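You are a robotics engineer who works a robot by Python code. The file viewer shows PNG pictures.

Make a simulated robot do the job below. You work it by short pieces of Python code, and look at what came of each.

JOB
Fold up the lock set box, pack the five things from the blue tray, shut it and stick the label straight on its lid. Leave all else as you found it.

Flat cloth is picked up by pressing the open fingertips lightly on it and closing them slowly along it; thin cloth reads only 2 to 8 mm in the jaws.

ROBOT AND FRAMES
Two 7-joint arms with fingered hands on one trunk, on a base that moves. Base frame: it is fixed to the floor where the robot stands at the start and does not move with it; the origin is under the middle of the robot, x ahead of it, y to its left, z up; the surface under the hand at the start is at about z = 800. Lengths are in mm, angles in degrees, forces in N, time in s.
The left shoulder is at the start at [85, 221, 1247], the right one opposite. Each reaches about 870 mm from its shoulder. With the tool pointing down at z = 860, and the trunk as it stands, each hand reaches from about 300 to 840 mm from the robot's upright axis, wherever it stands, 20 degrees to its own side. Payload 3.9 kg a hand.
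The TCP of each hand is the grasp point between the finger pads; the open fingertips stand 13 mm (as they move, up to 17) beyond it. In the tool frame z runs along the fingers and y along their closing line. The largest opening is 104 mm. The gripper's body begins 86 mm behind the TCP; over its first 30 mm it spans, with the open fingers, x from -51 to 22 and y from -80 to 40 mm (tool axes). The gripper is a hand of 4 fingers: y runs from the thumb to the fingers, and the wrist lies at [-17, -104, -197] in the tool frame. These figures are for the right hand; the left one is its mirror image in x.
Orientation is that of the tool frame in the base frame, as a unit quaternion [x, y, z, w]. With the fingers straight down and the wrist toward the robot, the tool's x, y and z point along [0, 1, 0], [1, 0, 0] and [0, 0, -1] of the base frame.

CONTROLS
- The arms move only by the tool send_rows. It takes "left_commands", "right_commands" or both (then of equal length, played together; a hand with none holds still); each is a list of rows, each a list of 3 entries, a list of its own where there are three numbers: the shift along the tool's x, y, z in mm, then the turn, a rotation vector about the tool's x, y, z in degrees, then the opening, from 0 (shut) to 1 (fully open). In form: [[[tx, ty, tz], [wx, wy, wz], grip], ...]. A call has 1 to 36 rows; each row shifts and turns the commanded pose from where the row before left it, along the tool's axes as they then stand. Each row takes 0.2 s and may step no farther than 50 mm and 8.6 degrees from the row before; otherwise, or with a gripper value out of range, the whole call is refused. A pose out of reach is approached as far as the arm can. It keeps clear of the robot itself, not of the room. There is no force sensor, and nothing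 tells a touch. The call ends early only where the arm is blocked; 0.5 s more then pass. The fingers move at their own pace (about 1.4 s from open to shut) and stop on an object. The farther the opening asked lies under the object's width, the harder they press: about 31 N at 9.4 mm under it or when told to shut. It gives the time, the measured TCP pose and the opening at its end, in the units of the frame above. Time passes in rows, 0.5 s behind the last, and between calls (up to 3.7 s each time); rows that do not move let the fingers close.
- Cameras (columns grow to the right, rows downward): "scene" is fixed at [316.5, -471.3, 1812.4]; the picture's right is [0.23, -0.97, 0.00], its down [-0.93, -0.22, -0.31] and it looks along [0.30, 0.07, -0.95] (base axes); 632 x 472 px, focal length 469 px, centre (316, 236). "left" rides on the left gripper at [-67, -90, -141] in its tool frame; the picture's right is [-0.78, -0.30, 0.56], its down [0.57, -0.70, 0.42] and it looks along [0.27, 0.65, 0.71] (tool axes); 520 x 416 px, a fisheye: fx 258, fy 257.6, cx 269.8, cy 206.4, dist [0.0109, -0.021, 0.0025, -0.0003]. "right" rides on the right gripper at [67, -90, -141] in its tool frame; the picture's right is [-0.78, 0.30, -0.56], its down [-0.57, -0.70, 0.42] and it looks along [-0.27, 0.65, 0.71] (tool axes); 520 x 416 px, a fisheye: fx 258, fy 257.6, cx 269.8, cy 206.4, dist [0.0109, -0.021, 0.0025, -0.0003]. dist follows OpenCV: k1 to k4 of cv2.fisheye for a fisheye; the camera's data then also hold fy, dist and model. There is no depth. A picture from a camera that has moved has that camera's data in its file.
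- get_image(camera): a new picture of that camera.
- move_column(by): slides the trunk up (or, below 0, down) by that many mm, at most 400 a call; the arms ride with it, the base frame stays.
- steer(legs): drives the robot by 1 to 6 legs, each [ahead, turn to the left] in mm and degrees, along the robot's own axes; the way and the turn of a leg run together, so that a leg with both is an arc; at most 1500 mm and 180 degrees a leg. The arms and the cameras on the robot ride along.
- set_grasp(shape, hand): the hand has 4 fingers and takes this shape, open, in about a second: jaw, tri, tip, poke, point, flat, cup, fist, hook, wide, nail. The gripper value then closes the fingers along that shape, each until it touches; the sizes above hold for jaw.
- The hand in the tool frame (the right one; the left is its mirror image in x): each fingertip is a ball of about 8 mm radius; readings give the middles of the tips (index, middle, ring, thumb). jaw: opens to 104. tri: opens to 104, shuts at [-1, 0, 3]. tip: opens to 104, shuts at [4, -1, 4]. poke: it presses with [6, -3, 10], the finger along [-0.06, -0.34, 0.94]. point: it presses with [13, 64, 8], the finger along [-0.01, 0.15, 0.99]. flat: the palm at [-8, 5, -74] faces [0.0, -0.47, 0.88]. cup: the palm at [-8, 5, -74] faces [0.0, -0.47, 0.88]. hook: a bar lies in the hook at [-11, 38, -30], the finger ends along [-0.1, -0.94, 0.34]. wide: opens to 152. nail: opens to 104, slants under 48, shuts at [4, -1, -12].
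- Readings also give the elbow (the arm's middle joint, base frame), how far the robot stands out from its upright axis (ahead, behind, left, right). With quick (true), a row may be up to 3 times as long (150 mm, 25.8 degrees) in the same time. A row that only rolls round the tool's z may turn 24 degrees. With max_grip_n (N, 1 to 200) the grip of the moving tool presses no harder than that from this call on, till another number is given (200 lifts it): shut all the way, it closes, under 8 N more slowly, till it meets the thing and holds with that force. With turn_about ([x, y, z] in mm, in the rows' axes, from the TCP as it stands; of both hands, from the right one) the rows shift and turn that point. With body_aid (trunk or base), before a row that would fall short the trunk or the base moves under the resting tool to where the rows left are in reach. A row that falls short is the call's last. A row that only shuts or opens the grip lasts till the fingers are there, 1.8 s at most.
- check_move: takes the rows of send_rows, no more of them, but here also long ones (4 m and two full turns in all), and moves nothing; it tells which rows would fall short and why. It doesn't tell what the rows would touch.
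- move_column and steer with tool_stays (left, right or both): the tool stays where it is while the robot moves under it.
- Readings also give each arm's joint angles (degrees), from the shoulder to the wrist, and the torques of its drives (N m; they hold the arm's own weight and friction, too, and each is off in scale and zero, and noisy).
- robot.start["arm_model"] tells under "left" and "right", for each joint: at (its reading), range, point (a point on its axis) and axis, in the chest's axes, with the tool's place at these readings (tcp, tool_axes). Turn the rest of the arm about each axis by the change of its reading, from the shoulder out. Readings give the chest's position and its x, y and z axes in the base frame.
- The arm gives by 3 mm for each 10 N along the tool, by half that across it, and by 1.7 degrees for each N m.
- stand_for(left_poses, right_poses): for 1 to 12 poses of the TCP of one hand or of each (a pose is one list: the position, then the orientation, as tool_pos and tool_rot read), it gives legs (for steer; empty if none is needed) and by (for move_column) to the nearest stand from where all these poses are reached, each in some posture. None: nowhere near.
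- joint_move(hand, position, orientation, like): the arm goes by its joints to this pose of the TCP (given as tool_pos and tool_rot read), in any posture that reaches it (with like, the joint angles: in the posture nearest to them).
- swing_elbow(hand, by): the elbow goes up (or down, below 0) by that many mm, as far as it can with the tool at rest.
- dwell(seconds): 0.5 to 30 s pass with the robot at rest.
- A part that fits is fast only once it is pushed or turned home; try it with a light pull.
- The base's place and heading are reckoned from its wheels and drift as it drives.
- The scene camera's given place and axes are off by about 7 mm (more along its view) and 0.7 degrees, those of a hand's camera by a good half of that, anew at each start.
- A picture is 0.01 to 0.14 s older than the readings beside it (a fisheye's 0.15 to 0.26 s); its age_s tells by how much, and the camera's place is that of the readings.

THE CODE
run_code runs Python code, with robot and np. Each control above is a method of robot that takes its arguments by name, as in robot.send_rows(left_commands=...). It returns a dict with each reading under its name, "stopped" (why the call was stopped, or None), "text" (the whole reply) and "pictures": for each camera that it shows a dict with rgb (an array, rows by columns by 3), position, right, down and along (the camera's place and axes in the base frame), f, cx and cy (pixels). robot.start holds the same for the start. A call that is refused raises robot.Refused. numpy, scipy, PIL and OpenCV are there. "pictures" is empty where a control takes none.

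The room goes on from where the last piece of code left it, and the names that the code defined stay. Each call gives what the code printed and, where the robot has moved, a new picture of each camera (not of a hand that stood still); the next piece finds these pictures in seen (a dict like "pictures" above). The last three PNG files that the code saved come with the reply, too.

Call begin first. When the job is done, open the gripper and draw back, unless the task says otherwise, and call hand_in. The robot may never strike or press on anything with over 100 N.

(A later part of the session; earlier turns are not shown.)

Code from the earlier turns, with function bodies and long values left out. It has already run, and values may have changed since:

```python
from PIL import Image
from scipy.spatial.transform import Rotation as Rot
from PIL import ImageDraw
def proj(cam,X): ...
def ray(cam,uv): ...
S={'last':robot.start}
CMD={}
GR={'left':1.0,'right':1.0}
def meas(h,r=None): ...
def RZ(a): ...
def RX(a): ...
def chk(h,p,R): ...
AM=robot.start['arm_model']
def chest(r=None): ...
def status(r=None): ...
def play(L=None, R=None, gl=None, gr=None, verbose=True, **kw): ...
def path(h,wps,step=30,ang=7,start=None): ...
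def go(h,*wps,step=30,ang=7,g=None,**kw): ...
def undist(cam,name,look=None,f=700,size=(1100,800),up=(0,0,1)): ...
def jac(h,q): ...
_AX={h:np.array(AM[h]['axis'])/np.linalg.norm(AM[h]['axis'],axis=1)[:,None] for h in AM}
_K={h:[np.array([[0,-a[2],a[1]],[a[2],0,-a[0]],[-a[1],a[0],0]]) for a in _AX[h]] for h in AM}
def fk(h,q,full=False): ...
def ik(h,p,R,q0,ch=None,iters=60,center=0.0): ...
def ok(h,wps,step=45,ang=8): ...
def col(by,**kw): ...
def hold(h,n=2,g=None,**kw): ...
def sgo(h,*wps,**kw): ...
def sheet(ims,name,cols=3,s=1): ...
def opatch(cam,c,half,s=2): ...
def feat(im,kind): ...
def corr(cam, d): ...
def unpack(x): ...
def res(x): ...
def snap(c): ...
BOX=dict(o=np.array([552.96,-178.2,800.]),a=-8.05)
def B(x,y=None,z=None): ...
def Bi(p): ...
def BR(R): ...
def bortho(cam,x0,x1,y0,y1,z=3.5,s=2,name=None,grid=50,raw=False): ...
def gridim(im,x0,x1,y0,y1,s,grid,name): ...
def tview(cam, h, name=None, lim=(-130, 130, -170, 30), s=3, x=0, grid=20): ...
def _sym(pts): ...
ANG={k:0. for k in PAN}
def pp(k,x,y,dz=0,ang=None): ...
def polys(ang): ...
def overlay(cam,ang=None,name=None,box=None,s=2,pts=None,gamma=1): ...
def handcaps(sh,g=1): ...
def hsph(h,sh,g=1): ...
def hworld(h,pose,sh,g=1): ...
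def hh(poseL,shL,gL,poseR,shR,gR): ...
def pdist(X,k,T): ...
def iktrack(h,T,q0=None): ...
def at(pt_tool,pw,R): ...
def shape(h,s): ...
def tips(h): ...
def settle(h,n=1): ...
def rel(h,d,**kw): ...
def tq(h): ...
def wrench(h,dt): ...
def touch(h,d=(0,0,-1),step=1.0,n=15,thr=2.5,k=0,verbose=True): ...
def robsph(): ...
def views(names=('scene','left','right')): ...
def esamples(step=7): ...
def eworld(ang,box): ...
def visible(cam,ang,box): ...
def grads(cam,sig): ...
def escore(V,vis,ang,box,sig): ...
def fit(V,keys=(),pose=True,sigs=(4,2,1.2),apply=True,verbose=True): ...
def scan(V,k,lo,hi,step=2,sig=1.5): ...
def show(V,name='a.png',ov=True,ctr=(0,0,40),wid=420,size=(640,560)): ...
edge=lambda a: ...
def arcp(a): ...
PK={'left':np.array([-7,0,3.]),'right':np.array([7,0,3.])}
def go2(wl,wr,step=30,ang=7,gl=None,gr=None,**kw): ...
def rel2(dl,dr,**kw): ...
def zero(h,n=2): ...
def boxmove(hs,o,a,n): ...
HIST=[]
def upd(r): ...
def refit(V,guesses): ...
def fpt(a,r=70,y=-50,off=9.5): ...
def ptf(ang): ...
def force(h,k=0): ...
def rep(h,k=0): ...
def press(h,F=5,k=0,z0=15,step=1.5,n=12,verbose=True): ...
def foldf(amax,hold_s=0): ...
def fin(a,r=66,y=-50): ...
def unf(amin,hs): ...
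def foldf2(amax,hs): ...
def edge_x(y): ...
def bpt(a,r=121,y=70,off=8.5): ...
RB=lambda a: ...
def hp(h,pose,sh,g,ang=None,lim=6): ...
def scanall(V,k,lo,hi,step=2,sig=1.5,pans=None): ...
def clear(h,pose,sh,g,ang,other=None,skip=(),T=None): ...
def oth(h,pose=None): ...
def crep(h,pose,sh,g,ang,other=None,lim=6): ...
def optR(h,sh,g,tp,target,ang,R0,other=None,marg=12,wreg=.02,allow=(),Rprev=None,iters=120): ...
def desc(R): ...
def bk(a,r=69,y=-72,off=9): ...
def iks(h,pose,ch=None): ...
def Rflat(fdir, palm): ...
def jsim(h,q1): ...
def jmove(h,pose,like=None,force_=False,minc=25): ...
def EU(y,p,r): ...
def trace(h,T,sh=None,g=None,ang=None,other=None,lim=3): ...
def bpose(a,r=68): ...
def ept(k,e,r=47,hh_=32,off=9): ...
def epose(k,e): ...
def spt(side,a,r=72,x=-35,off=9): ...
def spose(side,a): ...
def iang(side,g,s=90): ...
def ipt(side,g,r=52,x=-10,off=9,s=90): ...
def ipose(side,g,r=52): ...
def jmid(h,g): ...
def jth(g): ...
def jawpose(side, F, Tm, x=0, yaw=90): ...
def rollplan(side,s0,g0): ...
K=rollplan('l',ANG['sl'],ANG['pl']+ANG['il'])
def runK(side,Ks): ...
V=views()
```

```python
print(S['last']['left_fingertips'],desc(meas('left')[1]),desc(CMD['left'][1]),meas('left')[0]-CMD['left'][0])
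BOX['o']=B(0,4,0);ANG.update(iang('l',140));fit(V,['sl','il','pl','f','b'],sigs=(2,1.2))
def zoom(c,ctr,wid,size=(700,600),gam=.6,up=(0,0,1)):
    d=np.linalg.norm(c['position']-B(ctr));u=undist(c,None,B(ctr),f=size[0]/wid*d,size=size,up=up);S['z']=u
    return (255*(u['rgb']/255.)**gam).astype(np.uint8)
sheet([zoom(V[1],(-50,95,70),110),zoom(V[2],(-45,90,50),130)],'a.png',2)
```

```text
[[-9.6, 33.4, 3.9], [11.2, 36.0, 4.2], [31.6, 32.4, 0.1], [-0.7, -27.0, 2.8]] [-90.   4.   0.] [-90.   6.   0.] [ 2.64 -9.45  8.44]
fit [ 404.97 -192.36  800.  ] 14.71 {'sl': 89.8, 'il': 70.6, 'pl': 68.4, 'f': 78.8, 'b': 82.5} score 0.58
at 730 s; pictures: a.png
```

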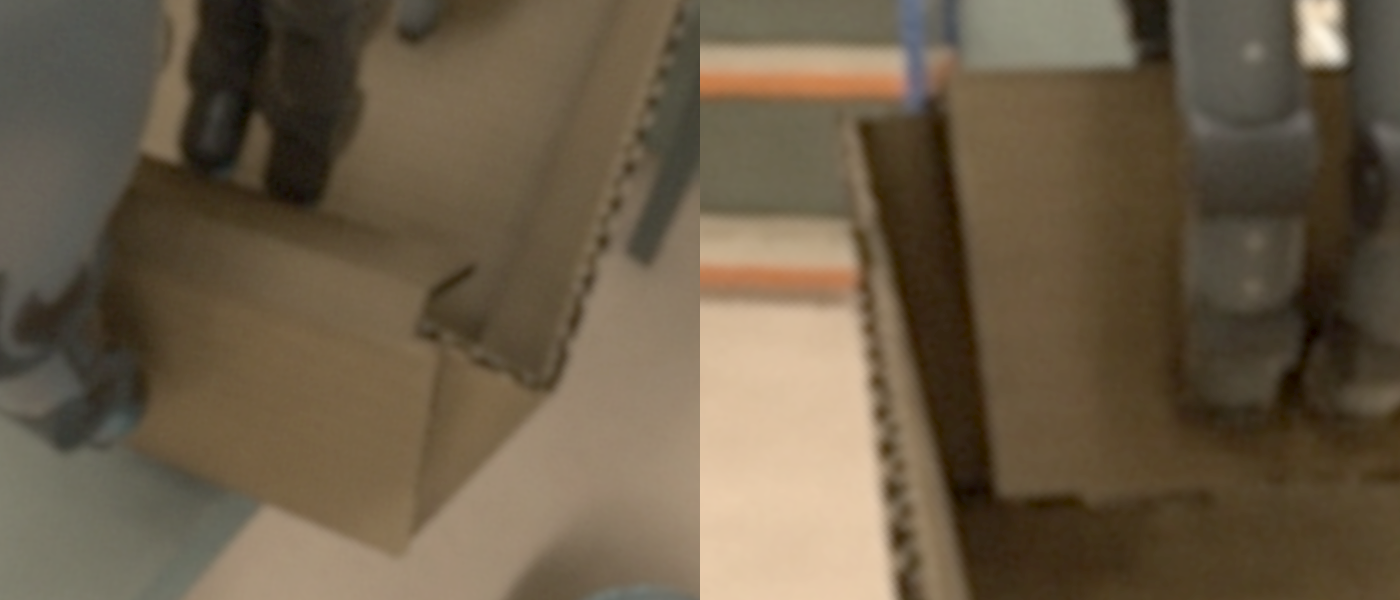

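```python
def gfeat(h,q):
    m=AM[h];R=np.eye(3);Rs=[];axs=[]
    for i in range(7):
        axs.append(R@_AX[h][i]);a=np.radians(q[i]-m['at'][i]);K=_K[h][i];R=R@(np.eye(3)+np.sin(a)*K+(1-np.cos(a))*K@K);Rs.append(R)
    out=[]
    for j in range(7):
        v=np.cross([0,0,1.],axs[j]);out.append(np.r_[np.concatenate([v@Rs[i] for i in range(j,7)]),1])
    return out
GM={}
def gfit(h):
    Q=[];Tq=[]
    for r in HIST:
        q=r[h+'_joint angles']
        if Q and np.abs(np.array(q)-Q[-1]).max()<1.5: continue
        p=r[h+'_tool_pos'];tp=np.array(p)+Rot.from_quat(r[h+'_tool_rot']).apply(r[h+'_fingertips'])
        if tp[:,2].min()<813 and tp[tp[:,2].argmin(),0]>350: continue
        Q.append(np.array(q));Tq.append(r[h+'_joint torques'])
    F=[gfeat(h,q) for q in Q];Tq=np.array(Tq);W=[]
    for j in range(7):
        X=np.array([f[j] for f in F]);w=np.ones(len(X))
        for it in range(10):
            c=np.linalg.solve((X*w[:,None]).T@X+.002*np.eye(X.shape[1]),(X*w[:,None]).T@Tq[:,j]);r=Tq[:,j]-X@c;s_=1.5*np.median(abs(r))+1e-3;w=1/(1+(r/(2*s_))**2)
        W.append((c,s_))
    GM[h]=W;print(h,len(Q),[round(w[1],2) for w in W])
def gforce(h,k=1,r=None):
    r=r or S['last'];q=r[h+'_joint angles'];f=gfeat(h,q);dt=np.array(r[h+'_joint torques'])-np.array([f[j]@GM[h][j][0] for j in range(7)])
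    p,R,pts,axs=fk(h,q,True);c0,A=chest(r);tp=p+R@np.array(r[h+'_fingertips'][k]);J=np.cross(axs,tp-pts)/1000;w=1/np.array([g[1]+.05 for g in GM[h]])
    return RZ(-BOX['a']).apply(-A@np.linalg.lstsq(J*w[:,None],dt*w,rcond=None)[0])
gfit('left');gfit('right')
for r in HIST[-16:]: print(r['time_s'],gforce('left',1,r),r['left_finger_gap'],np.array(r['left_fingertips'])[:,1],Bi(r['left_tool_pos']),gforce('right',0,r))
```

```text
left 61 [np.float64(0.35), np.float64(0.43), np.float64(0.31), np.float64(0.33), np.float64(0.07), np.float64(0.13), np.float64(0.05)]
right 48 [np.float64(0.42), np.float64(0.31), np.float64(0.36), np.float64(0.47), np.float64(0.09), np.float64(0.1), np.float64(0.06)]
715.8 [ 0.78 -2.09 -2.45] 82.9 [ 49.2  50.1  48.8 -50.6] [-17.99 205.46 168.1 ] [-0.81 -3.49 14.64]
717.6 [ 0.11 -1.98 -1.32] 82.9 [ 49.2  49.3  48.8 -50.6] [-11.38 144.79 118.6 ] [-0.98 -3.29 14.65]
718.7 [ 0.03 -1.39 -1.09] 82.9 [ 49.2  49.3  48.8 -50.6] [-11.19 136.06 106.9 ] [-0.62 -3.21 14.28]
720.0 [-0.16 -0.56 -0.36] 83.2 [ 49.2  50.   48.8 -50.6] [-11.49 110.5   95.4 ] [-0.5  -3.01 14.06]
721.1 [-0.27  0.6   0.69] 82.6 [ 49.2  48.8  48.8 -50.6] [-12.05  89.86  77.2 ] [-0.84 -3.37 14.59]
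722.0 [0.12 4.28 0.42] 55.8 [ 34.4  37.4  35.9 -34. ] [-11.27  77.87  81.3 ] [-0.32 -2.61 13.47]
723.3 [-0.48  4.95  4.5 ] 48.0 [ 30.8  32.1  27.1 -33.3] [-10.23  79.46  74.  ] [ 0.04 -2.88 13.69]
724.1 [ 0.2  -0.17  1.37] 48.9 [ 32.3  31.8  31.7 -33.3] [-11.33  78.82  69.2 ] [-0.08 -2.75 13.55]
725.0 [-1.09  1.15  3.5 ] 45.8 [ 29.8  32.   26.6 -29.1] [-11.46  82.27  62.3 ] [ 0.24 -2.89 13.02]
725.9 [-0.37 -2.64  6.04] 43.8 [ 28.8  30.3  26.6 -28.9] [-11.52  83.62  59.6 ] [ 0.43 -2.78 13.52]
726.5 [-0.46 -7.13  9.94] 44.1 [ 28.8  32.5  26.6 -28.9] [-11.38  82.56  57.  ] [ 0.96 -2.52 13.65]
727.2 [-0.94 -7.83 14.6 ] 45.5 [ 30.5  32.9  28.3 -28.5] [-9.55 83.63 54.6 ] [ 1.42 -2.21 12.71]
728.1 [-1.19 -9.55 14.1 ] 46.9 [ 32.   34.1  29.6 -29.4] [-10.25  86.5   52.3 ] [-0.49 -1.03 13.44]
729.1 [  1.04 -15.9    6.74] 47.5 [ 33.9  36.   32.  -27.3] [-10.4   89.84  49.4 ] [-0.89  1.04 13.94]
729.7 [  1.23 -15.64   7.01] 47.7 [ 33.4  36.   32.4 -27. ] [-10.38  89.94  49.4 ] [-0.87  1.32 13.82]
730.4 [  1.23 -15.05   7.64] 47.7 [ 33.4  36.   32.4 -27. ] [-10.42  90.16  49.4 ] [-0.95  1.95 13.98]
at 730 s; pictures: none, as the robot has not moved
```

```python
def backx(u,uv,x):
    d=RZ(-BOX['a']).apply(ray(u,uv));p=Bi(u['position']);return p+d*(x-p[0])/d[0]
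zoom(V[1],(-50,95,70),110);u=S['z']
print(Bi(u['position']))
for uv,x in (((437,340),-68),((420,330),-64),((430,297),-64),((472,268),-63),((405,553),-68)): print(uv,backx(u,uv,x))
sheet([zoom(V[0],(0,80,70),190,up=RZ(BOX['a']).apply([1,0,0])),zoom(V[1],(60,105,85),90)],'a.png',2)
runK('l',[(np.array([60.,52]),np.array([122.,54]),90,140)]);print(gforce('left'))
```

```text
[-80.99 168.46 192.47]
(437, 340) [-68.   109.72  92.42]
(420, 330) [-64.   103.3   82.51]
(430, 297) [-64.   100.1   86.32]
(472, 268) [-63.    66.51  48.52]
(405, 553) [-68.   109.01   6.64]
tips [-1.1  60.58 52.26] [-13.45 118.96  55.05] want [60. 52.] [122.  54.] gap 43.1
[ 0.18 -3.18 -4.78]
at 731 s; pictures: scene, left, a.png
```

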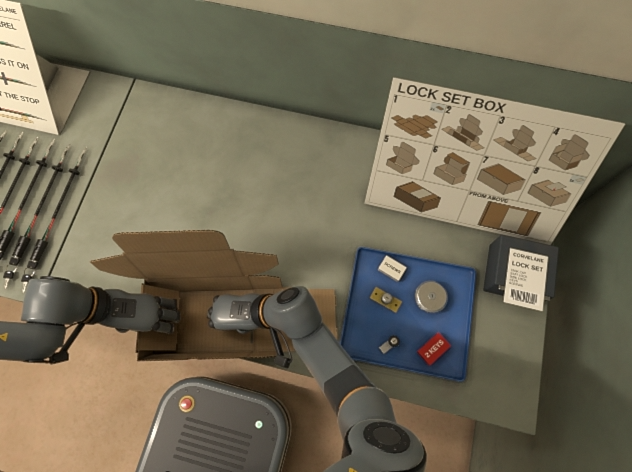

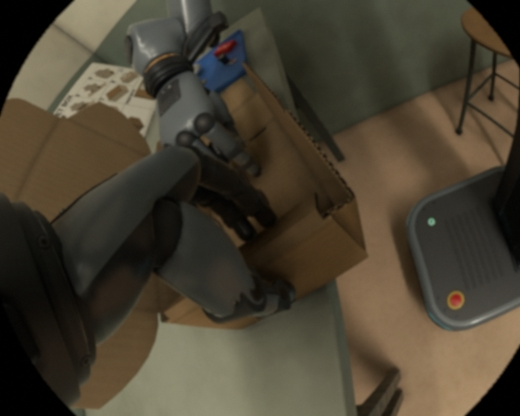

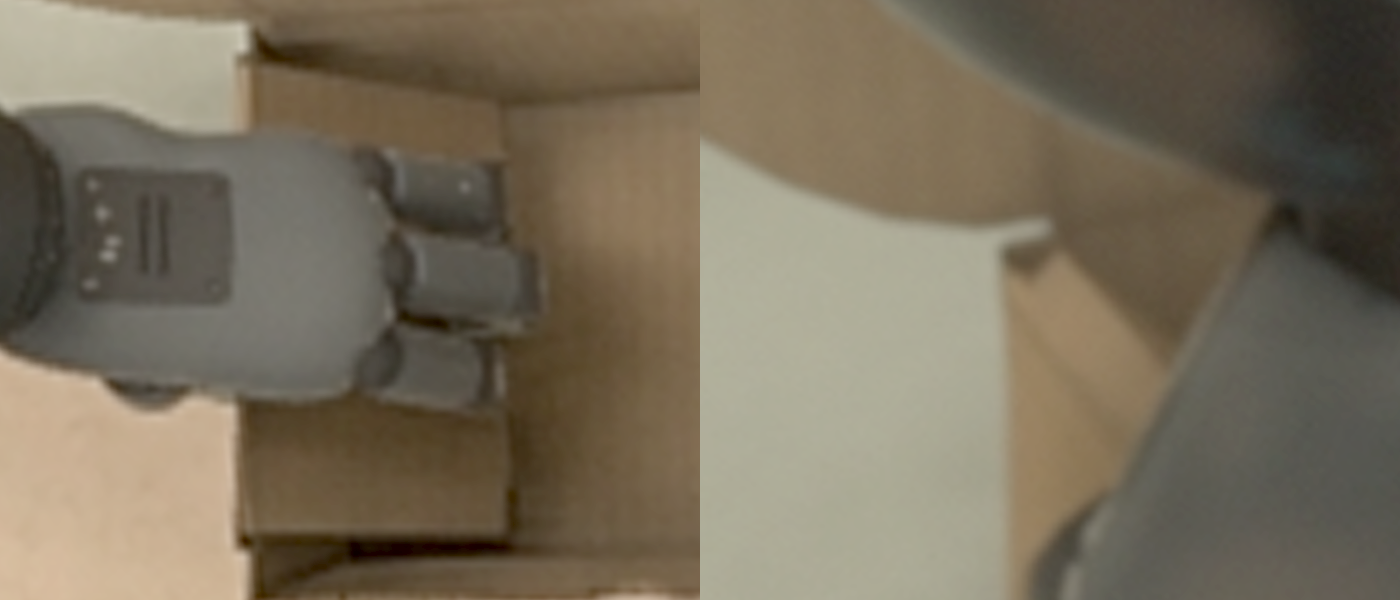

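```python
rel('right',[0,0,14],step=5,verbose=False);rel('right',[0,-30,25],step=12,verbose=False)
def campose(h,cp,look,px=None,roll=0):
    # tool pose that puts the camera at cp (box frame) with the free part of its picture on 'look'
    sy=1 if h=='right' else -1
    cam=dict(position=np.zeros(3),right=np.array([-.78,.30*sy,-.56*sy]),down=np.array([-.57*sy,-.70,.42]),along=np.array([-.27*sy,.65,.71]),f=258,fy=257.6,cx=269.8,cy=206.4,dist=np.array([0.0109,-0.021,0.0025,-0.0003]),model='fisheye')
    px=px or ((170,200) if h=='right' else (360,200));dt=ray(cam,px)
    dw=B(look)-B(cp);dw/=np.linalg.norm(dw)
    R=Rot.align_vectors([dw,[0,0,-1]],[dt,[0,0,1]],weights=[1e4,1])[0];R=Rot.from_rotvec(dw*np.radians(roll))*R
    return (B(cp)-R.apply([67*sy,-90,-141]),R)
for cp,look in (((-30,-110,70),(0,90,20)),((-170,20,170),(-50,95,80)),((-190,60,130),(-50,95,80))):
  for px in ((170,200),(100,200),(170,100)):
    t=campose('right',cp,look,px);print(cp,px,desc(t[1]),Bi(t[0]),crep('right',t,'poke',1,ANG,oth('right'),lim=15),iks('right',t)[:1])
```

```text
(-30, -110, 70) (170, 200) [ 72. -45.   7.] [69.34 34.74 29.36] ['thumb-base:14', 'flange-b:-13', 'palm-b:-15', 'index-b:-2', 'middle-b:-9', 'ring-b:8', 'thumb-b:4', 'flange-lid:-7', 'palm-lid:-15', 'index-lid:10', 'middle-lid:-10', 'ring-lid:9', 'index-il:1', 'wrist-ebr:-11', 'flange-ebr:-18', 'palm-ebr:4', 'wrist-wr:-1', 'flange-wr:-16', 'palm-wr:-1'] [(22, [30, 1, -15, 24, 103, -78, -123], [281.0, -390.0, 1173.0])]
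(-30, -110, 70) (100, 200) [ 31. -37.  36.] [95.98 -1.34  0.77] ['thumb-base:-9', 'flange-b:14', 'palm-b:-15', 'index-b:11', 'thumb-b:-11', 'palm-lid:5', 'index-lid:12', 'flange-ebr:-11', 'palm-ebr:-15', 'thumb-ebr:14', 'wrist-sr:3', 'flange-sr:7', 'wrist-pr:2', 'flange-pr:14', 'wrist-ir:2', 'wrist-table:6', 'flange-table:10', 'index-table:-5', 'middle-table:7', 'ring-table:0', 'thumb-table:-6'] []
(-30, -110, 70) (170, 100) [ 58. -24.  10.] [ 81.31 -10.33 -30.73] ['index-base:-1', 'middle-base:10', 'thumb-base:-15', 'flange-b:-1', 'palm-b:-15', 'index-b:-5', 'middle-b:8', 'thumb-b:-6', 'flange-lid:7', 'wrist-ebr:4', 'flange-ebr:-17', 'palm-ebr:-13', 'wrist-wr:6', 'flange-wr:-4', 'index-table:-39', 'middle-table:-13', 'ring-table:-12', 'thumb-table:-25'] [(34, [24, 11, -37, 43, 106, -50, -100], [251.0, -432.0, 1157.0])]
(-170, 20, 170) (170, 200) [ 25. -27.   3.] [-13.38  27.36  81.2 ] ['thumb-f:9', 'index-other:3', 'middle-other:15'] [(48, [5, 42, -72, 93, -89, -20, 124], [140.0, -576.0, 1180.0])]
(-170, 20, 170) (100, 200) [-11. -24.  21.] [-29.81 -20.28  64.2 ] ['thumb-f:-8'] [(33, [-11, 40, -57, 111, 122, 32, -76], [66.0, -568.0, 1176.0])]
(-170, 20, 170) (170, 100) [10. -7.  3.] [-54.19 -19.99  37.87] ['index-f:8', 'middle-f:11', 'ring-f:14', 'thumb-f:-8'] [(45, [-8, 38, -66, 99, -39, -32, 73], [72.0, -556.0, 1167.0])]
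(-190, 60, 130) (170, 200) [  6. -40.   5.] [-22.44  22.76  75.16] ['thumb-f:-9', 'index-other:7'] [(39, [-12, 33, -64, 105, 89, 36, -70], [55.0, -533.0, 1157.0])]
(-190, 60, 130) (100, 200) [-34. -33.  31.] [-47.94 -16.29  49.57] ['palm-f:8', 'index-f:11', 'middle-f:-9', 'ring-f:-9', 'thumb-f:-9'] [(47, [-15, 29, -65, 97, 88, 55, -42], [37.0, -514.0, 1152.0])]
(-190, 60, 130) (170, 100) [ -9. -19.   8.] [-64.61  -6.87  19.21] ['index-base:7', 'palm-f:1', 'index-f:-3', 'middle-f:-9', 'ring-f:-8', 'thumb-f:-6', 'index-table:11'] [(51, [-14, 31, -64, 85, -82, -39, 121], [43.0, -523.0, 1154.0])]
at 734 s; pictures: scene, right
```

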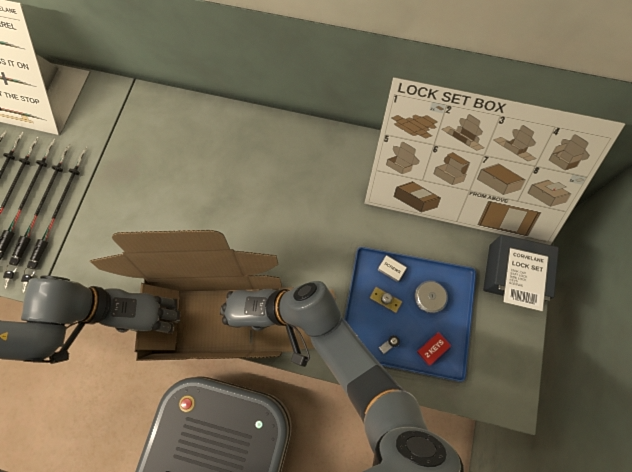

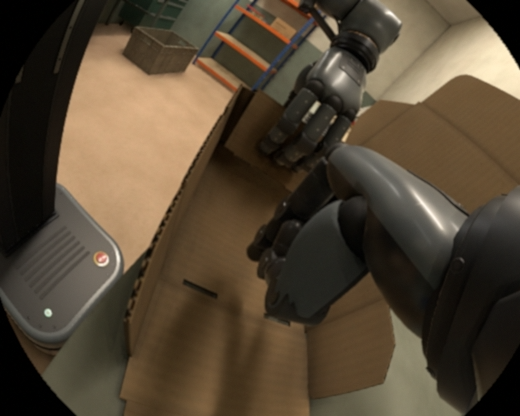

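```python
V=views();fit(V,['sl','il','pl','f','b'],sigs=(2,1.2))
Rr=EU(30,-40,0)
w=[at(PK['right'],B(-15,-75,115),EU(70,-20,0)),at(PK['right'],B(-105,-45,115),Rr),at(PK['right'],B(fpt(72,y=-20,r=60)),Rr)]
T1=path('right',w,step=15,ang=5);T2=[at(PK['right'],B(fpt(a,y=-20,r=60)),Rr) for a in (76,80,84,87,90)]
print(trace('right',T1),trace('right',T2[-1:],ang=dict(ANG,f=90)),iktrack('right',T1+T2),ok('right',w))
```

```text
fit [ 405.62 -191.41  800.  ] 14.73 {'sl': 88.2, 'il': 79.8, 'pl': 60.0, 'f': 78.2, 'b': 83.4} score 0.54
{'ring-f': (2, 18)} {'index-f': (1, 0)} (np.float64(0.0), 27, [-30, 28, -43, 92, -11, 26, 9], array([ -29., -510., 1175.])) every row is in reach
right fingertips at the last pose, as now bent (base frame): [[321.0, -236.0, 856.0], [309.0, -273.0, 891.0], [317.0, -292.0, 895.0], [299.0, -258.0, 886.0]]
at 734 s; pictures: scene
```

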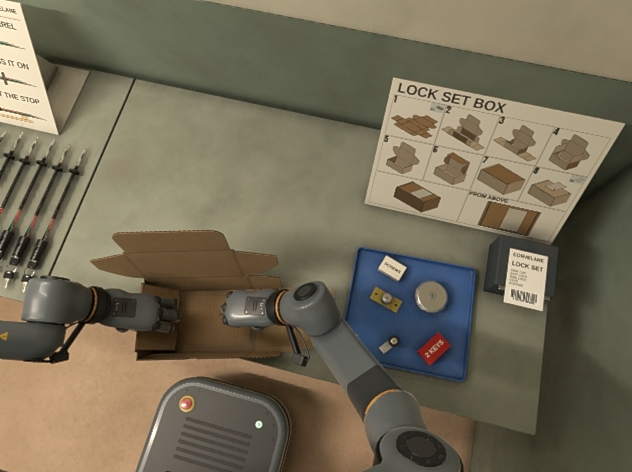

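```python
go('right',at(PK['right'],B(-20,-95,120),EU(60,-15,0)),step=15,ang=5,verbose=False);shape('right','jaw')
Rj=EU(0,5,0)
def jig(g,z,xf=-8,y=-60): return at(jmid('right',g),B(xf,y,z),Rj)
for g,f in((.85,78),(.6,84),(.55,88),(.5,90)): print(g,f,crep('right',jig(g,10.5),'jaw',g,dict(ANG,f=f),oth('right'),lim=5))
w=[jig(.85,130),jig(.85,16)]
print(trace('right',path('right',w,step=15),g=.85),ok('right',w))
```

```text
0.85 78 ['index-base:-0', 'middle-base:-1', 'ring-base:3', 'thumb-f:-2', 'index-table:3', 'middle-table:3']
0.6 84 ['index-base:-1', 'middle-base:-1', 'ring-base:3', 'thumb-f:-7', 'index-table:3', 'middle-table:3']
0.55 88 ['index-base:-1', 'middle-base:-1', 'ring-base:3', 'thumb-f:-5', 'index-table:3', 'middle-table:3']
0.5 90 ['index-base:-1', 'middle-base:-1', 'ring-base:3', 'thumb-f:-5', 'index-table:3', 'middle-table:2']
{'thumb-f': (1, 16)} every row is in reach
right fingertips at the last pose, as now bent (base frame): [[413.0, -229.0, 816.0], [418.0, -252.0, 814.0], [420.0, -275.0, 818.0], [306.0, -270.0, 827.0]]
at 737 s; pictures: scene, right
```

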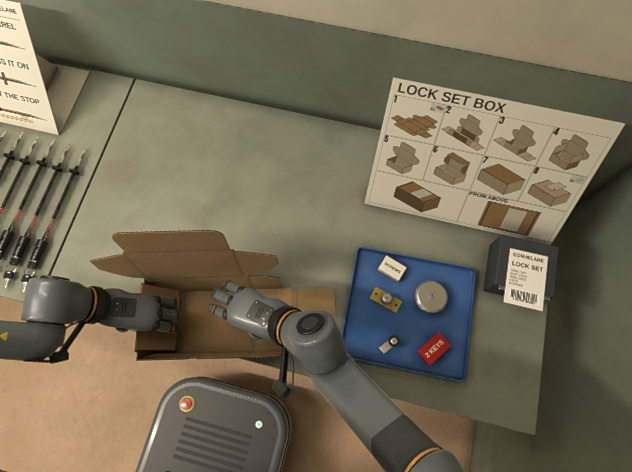

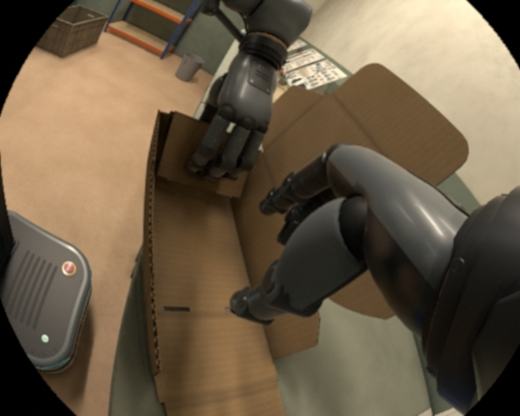

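```python
go('right',jig(.95,135),step=15,ang=5,g=.95,verbose=False);go('right',jig(.95,16),step=12,verbose=False);press('right',8,k=1,z0=13,step=2);print(gforce('right'),tips('right'))
zj=Bi(CMD['right'][0]+Rj.apply(jmid('right',.95)))[2];print(zj)
runK('l',[K[6]])
for g in (.85,.75,.65):
    play(R=path('right',[jig(g,zj)],step=2.5),gr=g,verbose=False,max_grip_n=15);V=views(('scene','left'));scan(V,'f',74,96,1);print(g,gforce('right'),tips('right')[[1,3]],S['last']['right_finger_gap'])
V=views();ANG.update(iang('l',122));fit(V,['sl','il','f','b'],sigs=(2,1.2));show(V,'a.png',ctr=(0,30,50),size=(520,460),wid=300)
```

```text
r [-65.28 -49.    18.23] e [ 1.22 -1.46  2.67] tip [ -8.74 -61.99  12.17] [-11.6, 55.8, 4.6] F [-3.37 -1.95  9.88]
[-2.61 -0.93  8.51] [[  -7.55  -38.39   12.41]
 [  -8.74  -61.99   12.17]
 [  -7.16  -85.5    16.95]
 [-120.18  -50.42   22.75]]
9.207344879542461
tips [-1.67 55.74 66.74] [-12.28 118.23  59.63] want [53.09 67.34] [117.5  59. ] gap 44.1
scan f [(np.float64(0.75), 82), (np.float64(0.73), 83), (np.float64(0.71), 81), (np.float64(0.69), 84)]
0.85 [-2.02 -1.3   7.48] [[  -6.47  -63.11   12.2 ]
 [-106.28  -51.53   19.57]] 91.2
scan f [(np.float64(0.8), 84), (np.float64(0.79), 85), (np.float64(0.76), 83), (np.float64(0.75), 86)]
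0.75 [-2.16 -2.09  8.38] [[ -4.57 -59.53  12.37]
 [-96.65 -48.97  18.51]] 84.0
scan f [(np.float64(0.81), 86), (np.float64(0.8), 85), (np.float64(0.78), 87), (np.float64(0.77), 89)]
0.65 [-4.84 -1.6  10.05] [[ -3.52 -60.48  11.51]
 [-89.64 -49.43  18.21]] 78.7
fit [ 406.97 -190.81  800.  ] 15.23 {'sl': 88.7, 'il': 63.5, 'f': 85.0, 'b': 82.7} score 0.64
at 750 s; pictures: scene, right, left, a.png
```

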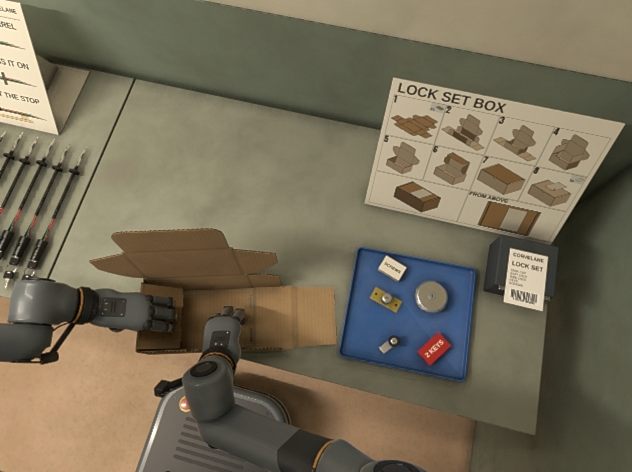

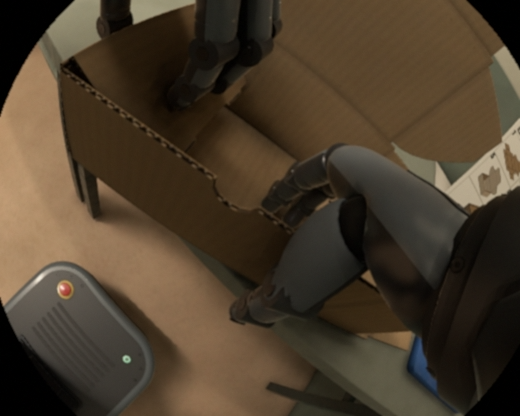

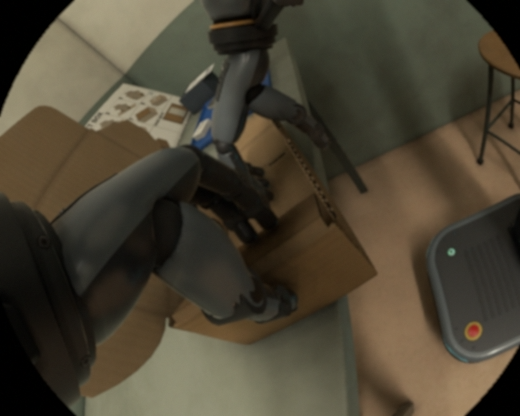

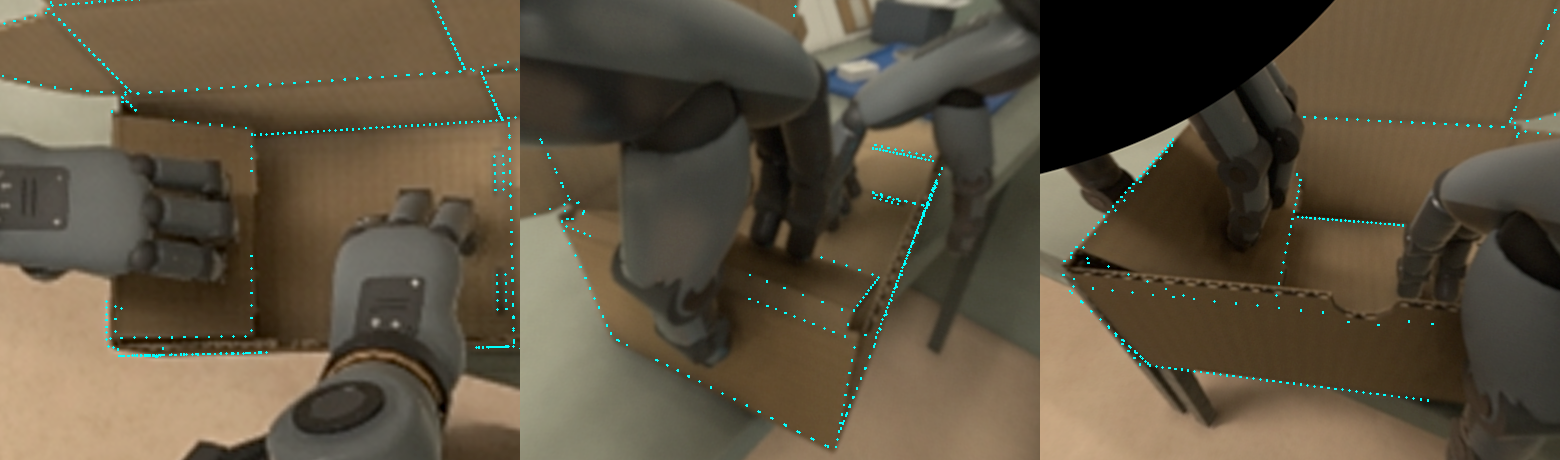

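```python
scan(V[2:],'f',80,96,1)
for k in K[7:]:
    runK('l',[k]);F=gforce('left');print(k[3],F)
    if np.linalg.norm(F)>11: break
V=views();ANG.update(iang('l',160));scanall(V,'il',55,100,pans=['il']);show(V,'a.png',ctr=(0,70,40),size=(520,460),wid=250,ov=False)
```

```text
scan f [(np.float64(0.57), 90), (np.float64(0.56), 88), (np.float64(0.56), 91), (np.float64(0.53), 92)]
tips [ 0.28 56.37 57.24] [-10.59 117.96  56.03] want [58.29 57.04] [117.5  55. ] gap 42.7
136 [-0.99  2.66  0.32]
tips [-0.07 69.44 49.21] [-10.49 109.52  52.31] want [65.42 48.08] [117.5  50. ] gap 32.3
148 [0.   5.14 0.04]
tips [-0.98 73.25 40.43] [-12.02 113.09  45.03] want [72.62 41.88] [117.5  45. ] gap 27.7
158 [-0.5   0.41  0.01]
tips [ 0.67 82.73 39.82] [-10.74 109.9   43.98] want [79.05 37.9 ] [117.5  42. ] gap 21.1
166 [ 0.65  3.35 -2.97]
tips [ 0.98 86.05 35.38] [ -9.64 109.3   41.99] want [85.92 34.84] [117.5  40. ] gap 16.5
174 [ 0.05  1.23 -2.1 ]
scan il [(0.56, 69), (0.55, 71), (0.53, 91), (0.53, 97)]
at 754 s; pictures: scene, right, left, a.png
```

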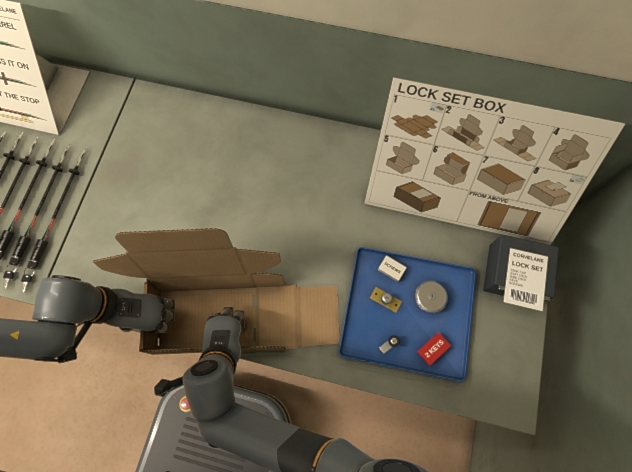

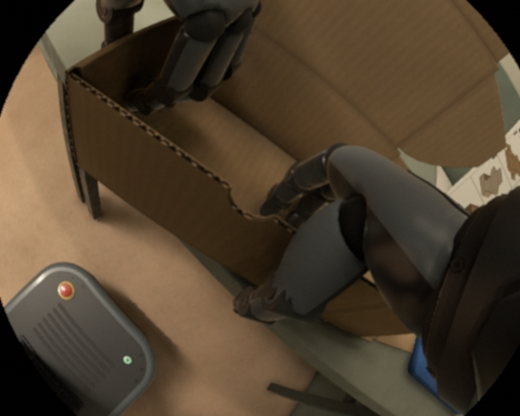

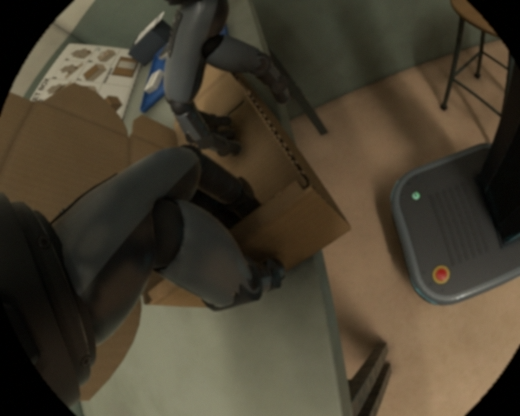

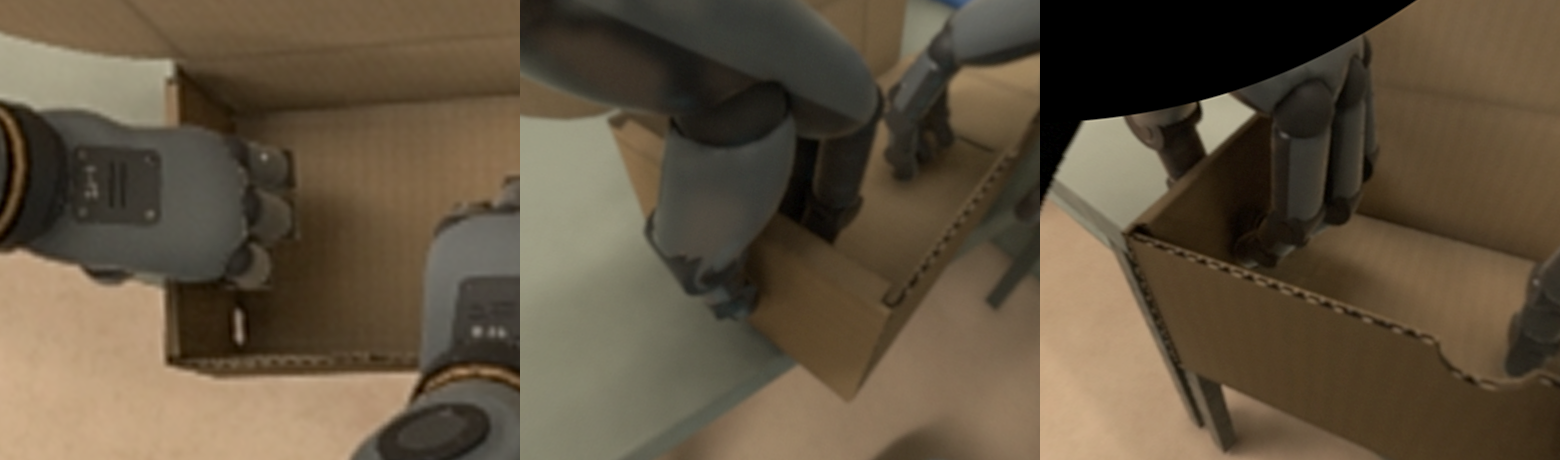

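```python
hold('left',2,g=0.0,verbose=False,max_grip_n=20);hold('left',4,verbose=False);print(tips('left'),S['last']['left_finger_gap'],gforce('left'))
V=views();BOX['o']=B(0,-6,0);ANG.update(iang('l',180),f=89);fit(V,['sl','f','b'],sigs=(3,1.5));print(tips('left'))
sheet([zoom(V[0],(0,90,30),160,up=RZ(BOX['a']).apply([1,0,0])),zoom(V[2],(0,95,40),170)],'a.png',2)
```

```text
[[-17.56  88.5   36.17]
 [  1.76  87.03  35.62]
 [ 21.33  87.88  38.89]
 [-10.25 109.23  42.41]] 12.7 [-0.21  2.41 -1.44]
fit [ 408.55 -200.35  800.  ] 15.83 {'sl': 86.6, 'f': 87.1, 'b': 83.1} score 0.66
[[-15.54  98.29  36.17]
 [  3.76  96.62  35.62]
 [ 23.34  97.26  38.89]
 [ -8.02 118.94  42.41]]
at 756 s; pictures: scene, left, a.png
```

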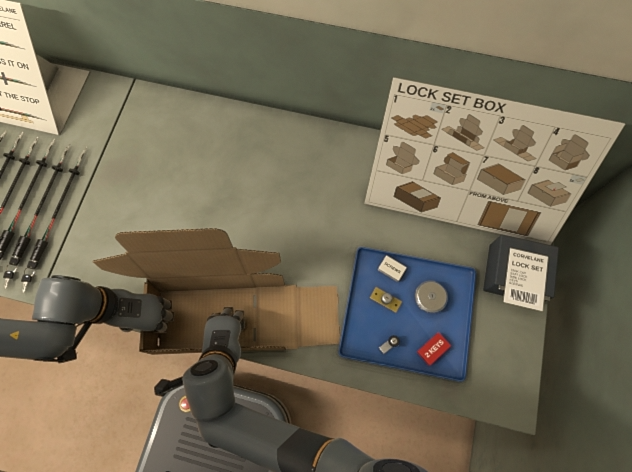

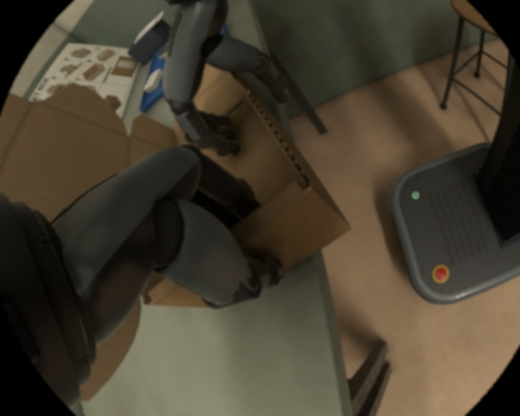

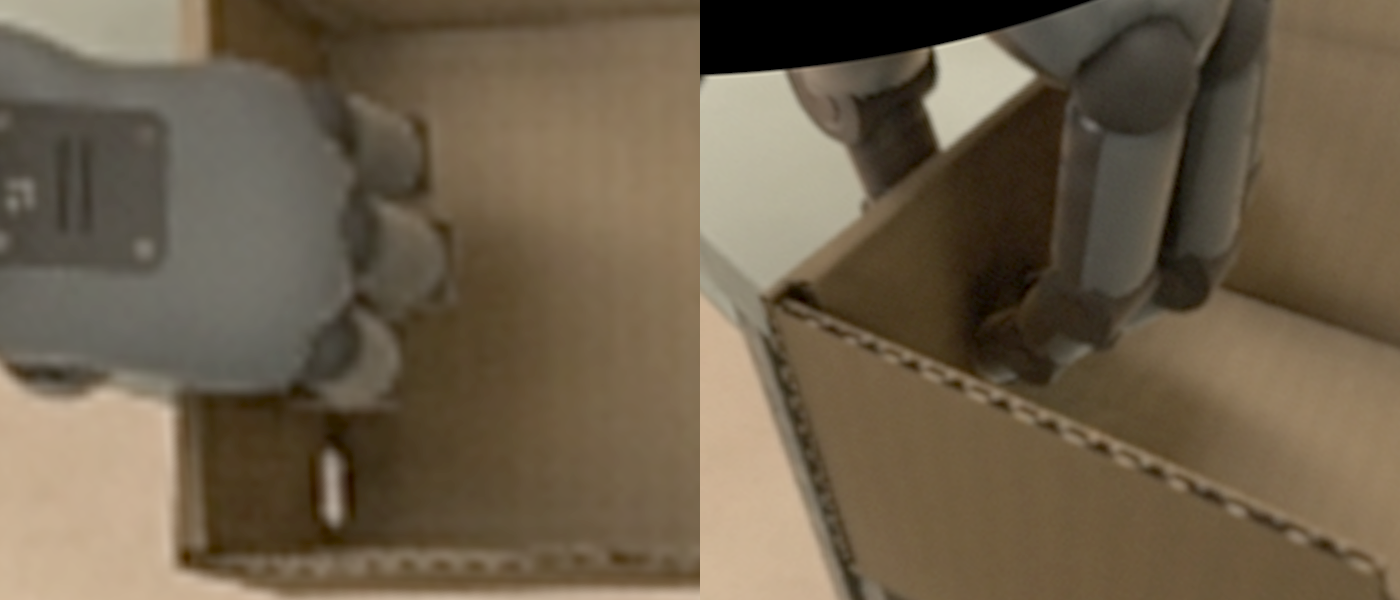

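```python
upd(robot.dwell(seconds=20))
hold('left',4,g=.45,verbose=False);rel('left',[0,0,90],step=12,verbose=False)
V=views();fit(V,['sl','il','f','b'],sigs=(2,1.2))
sheet([zoom(V[0],(0,90,30),180,up=RZ(BOX['a']).apply([1,0,0])),zoom(V[2],(0,95,40),170)],'a.png',2)
```

```text
fit [ 408.1  -198.25  800.  ] 15.49 {'sl': 85.5, 'il': 90.0, 'f': 89.3, 'b': 83.0} score 0.6
at 780 s; pictures: scene, left, a.png
```

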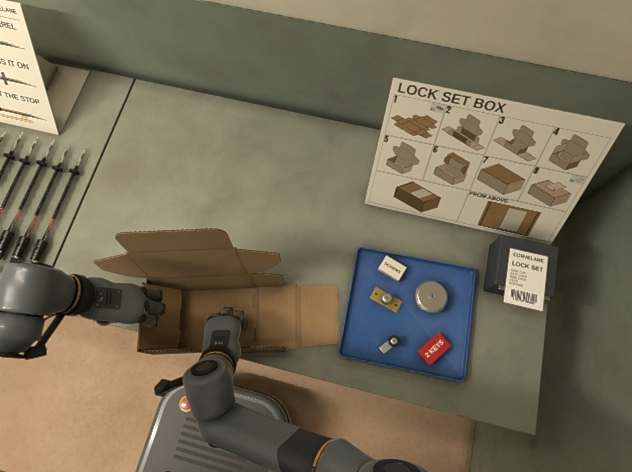

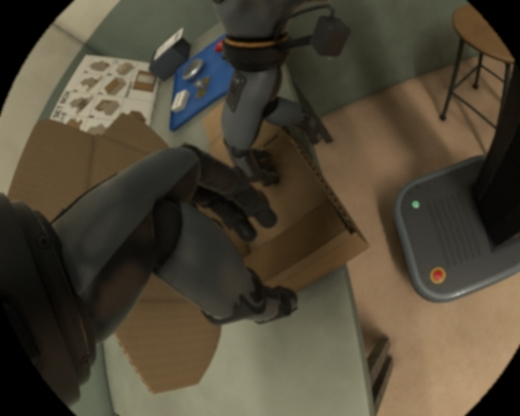

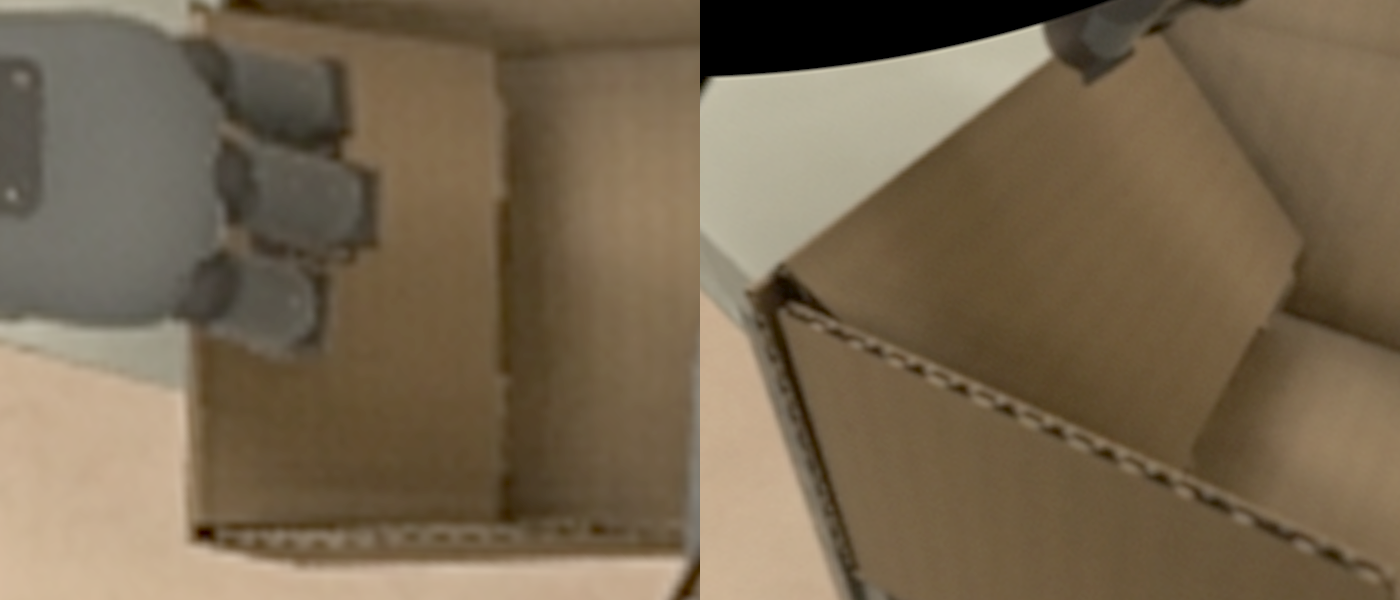

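```python
ANG.update(sl=86,pl=70,il=70);fit(V,['sl','il','pl'],pose=False,sigs=(3,1.5))
K=rollplan('l',86,130)
pose,gg=jawpose('l',(48,62),(124,60));go('left',pose[0]*0+at(jmid('left',gg),B(0,48,120),pose[1])[0],g=gg,verbose=False);go('left',pose,step=10,verbose=False)
runK('l',[(np.array([60.,56]),np.array([121.,56]),90,136),(np.array([68.,50]),np.array([120.,53]),90,148),(np.array([78.,46]),np.array([120.,52]),90,158),(np.array([86.,44]),np.array([120.,50]),90,168),(np.array([92.,44]),np.array([119.,49]),90,176)])
hold('left',2,g=0.0,verbose=False,max_grip_n=20);hold('left',4,verbose=False);print(tips('left'),S['last']['left_finger_gap'],gforce('left'),desc(CMD['left'][1]))
V=views();ANG.update(iang('l',180),sl=88)
ims=[zoom(V[1],(-55,104,80),60,size=(500,450)),zoom(V[2],(-55,104,80),60,size=(500,450)),zoom(V[0],(0,90,30),160,size=(500,450),up=RZ(BOX['a']).apply([1,0,0]))]
for i in range(3):
    rel('left',[0,0,-2],verbose=False);print(tips('left')[[1,3]].ravel(),S['last']['left_finger_gap'],gforce('left'))
V=views()
ims+=[zoom(V[1],(-55,104,80),60,size=(500,450)),zoom(V[2],(-55,104,80),60,size=(500,450)),zoom(V[0],(0,90,30),160,size=(500,450),up=RZ(BOX['a']).apply([1,0,0]))]
sheet(ims,'a.png',3)
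```

```text
fit [ 408.1  -198.25  800.  ] 15.49 {'sl': 85.6, 'il': 70.9, 'pl': 65.9} score 0.68
tips [-0.68 94.57 46.39] [-11.21 117.45  52.74] want [92. 44.] [119.  49.] gap 14.4
[[-19.31  98.06  47.07]
 [ -0.01  95.52  46.53]
 [ 18.78  96.06  48.58]
 [ -9.51 116.65  50.5 ]] 10.9 [0.1  3.9  0.94] [-90.  10.   0.]
[ -0.67  94.97  45.66 -10.18 116.11  49.6 ] 11.1 [-0.15  5.77  6.73]
[ -0.04  95.08  45.82 -10.64 116.94  49.69] 11.1 [-0.38  8.02 10.65]
[  0.02  95.12  46.55 -10.48 116.08  49.73] 11.1 [-2.07  8.55 13.69]
at 789 s; pictures: scene, left, a.png
```

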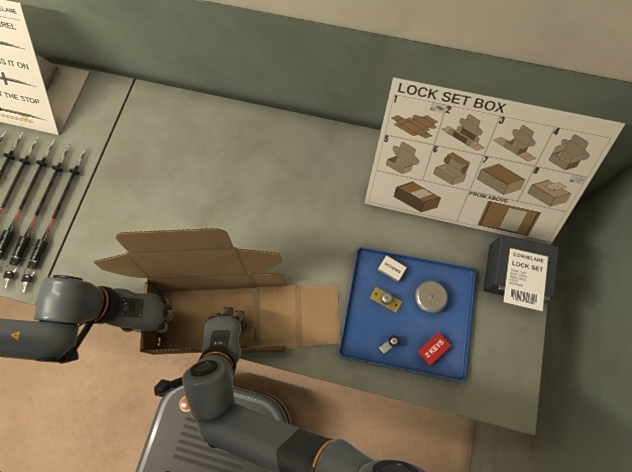

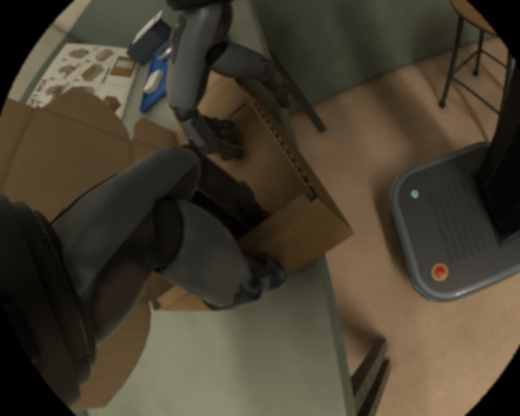

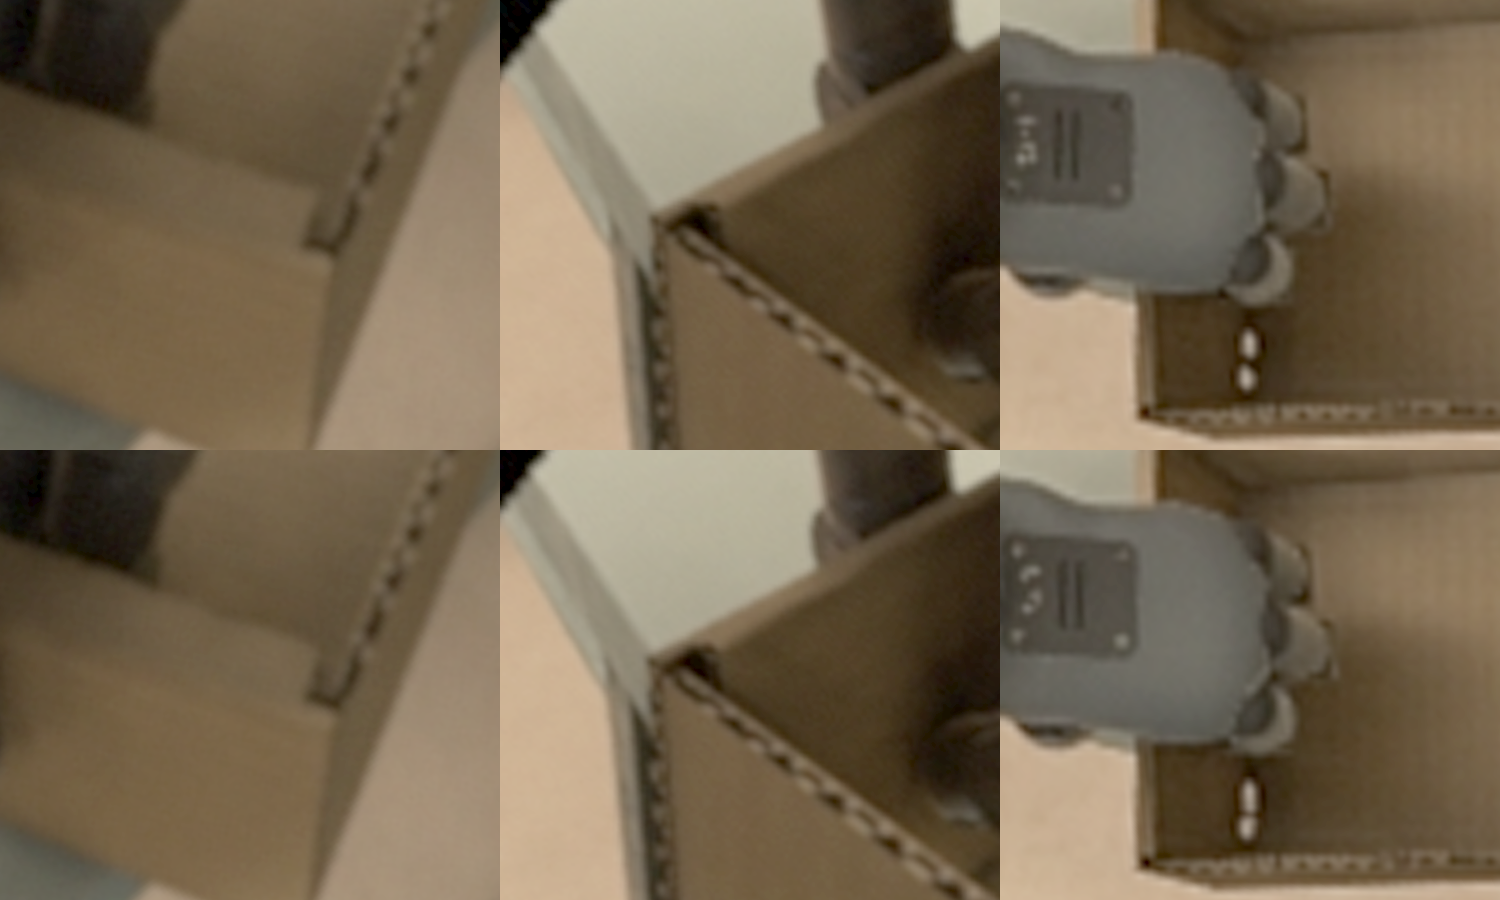

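```python
fit(V,['sl','f','b'],sigs=(1.2,))
im=zoom(V[2],(-50,104,80),50,size=(1000,800),gam=.7);u=S['z'];print(Bi(u['position']))
im=Image.fromarray(im);d=ImageDraw.Draw(im)
for x,col_ in((-64,(0,255,255)),):
    for y in range(96,113,4):
        for z in range(76,97,4):
            q=proj(u,B(x,y,z));d.ellipse([q[0]-1.5,q[1]-1.5,q[0]+1.5,q[1]+1.5],fill=col_)
            if y==112: d.text((q[0]-22,q[1]-5),str(z),fill=(255,0,0))
            if z==96: d.text((q[0]-8,q[1]-14),str(y),fill=(255,0,0))
im.save('a.png')
```

```text
fit [ 409.   -198.55  800.  ] 15.37 {'sl': 89.0, 'f': 89.5, 'b': 83.3} score 0.63
[-128.35   23.6   170.58]
at 789 s; pictures: a.png
```

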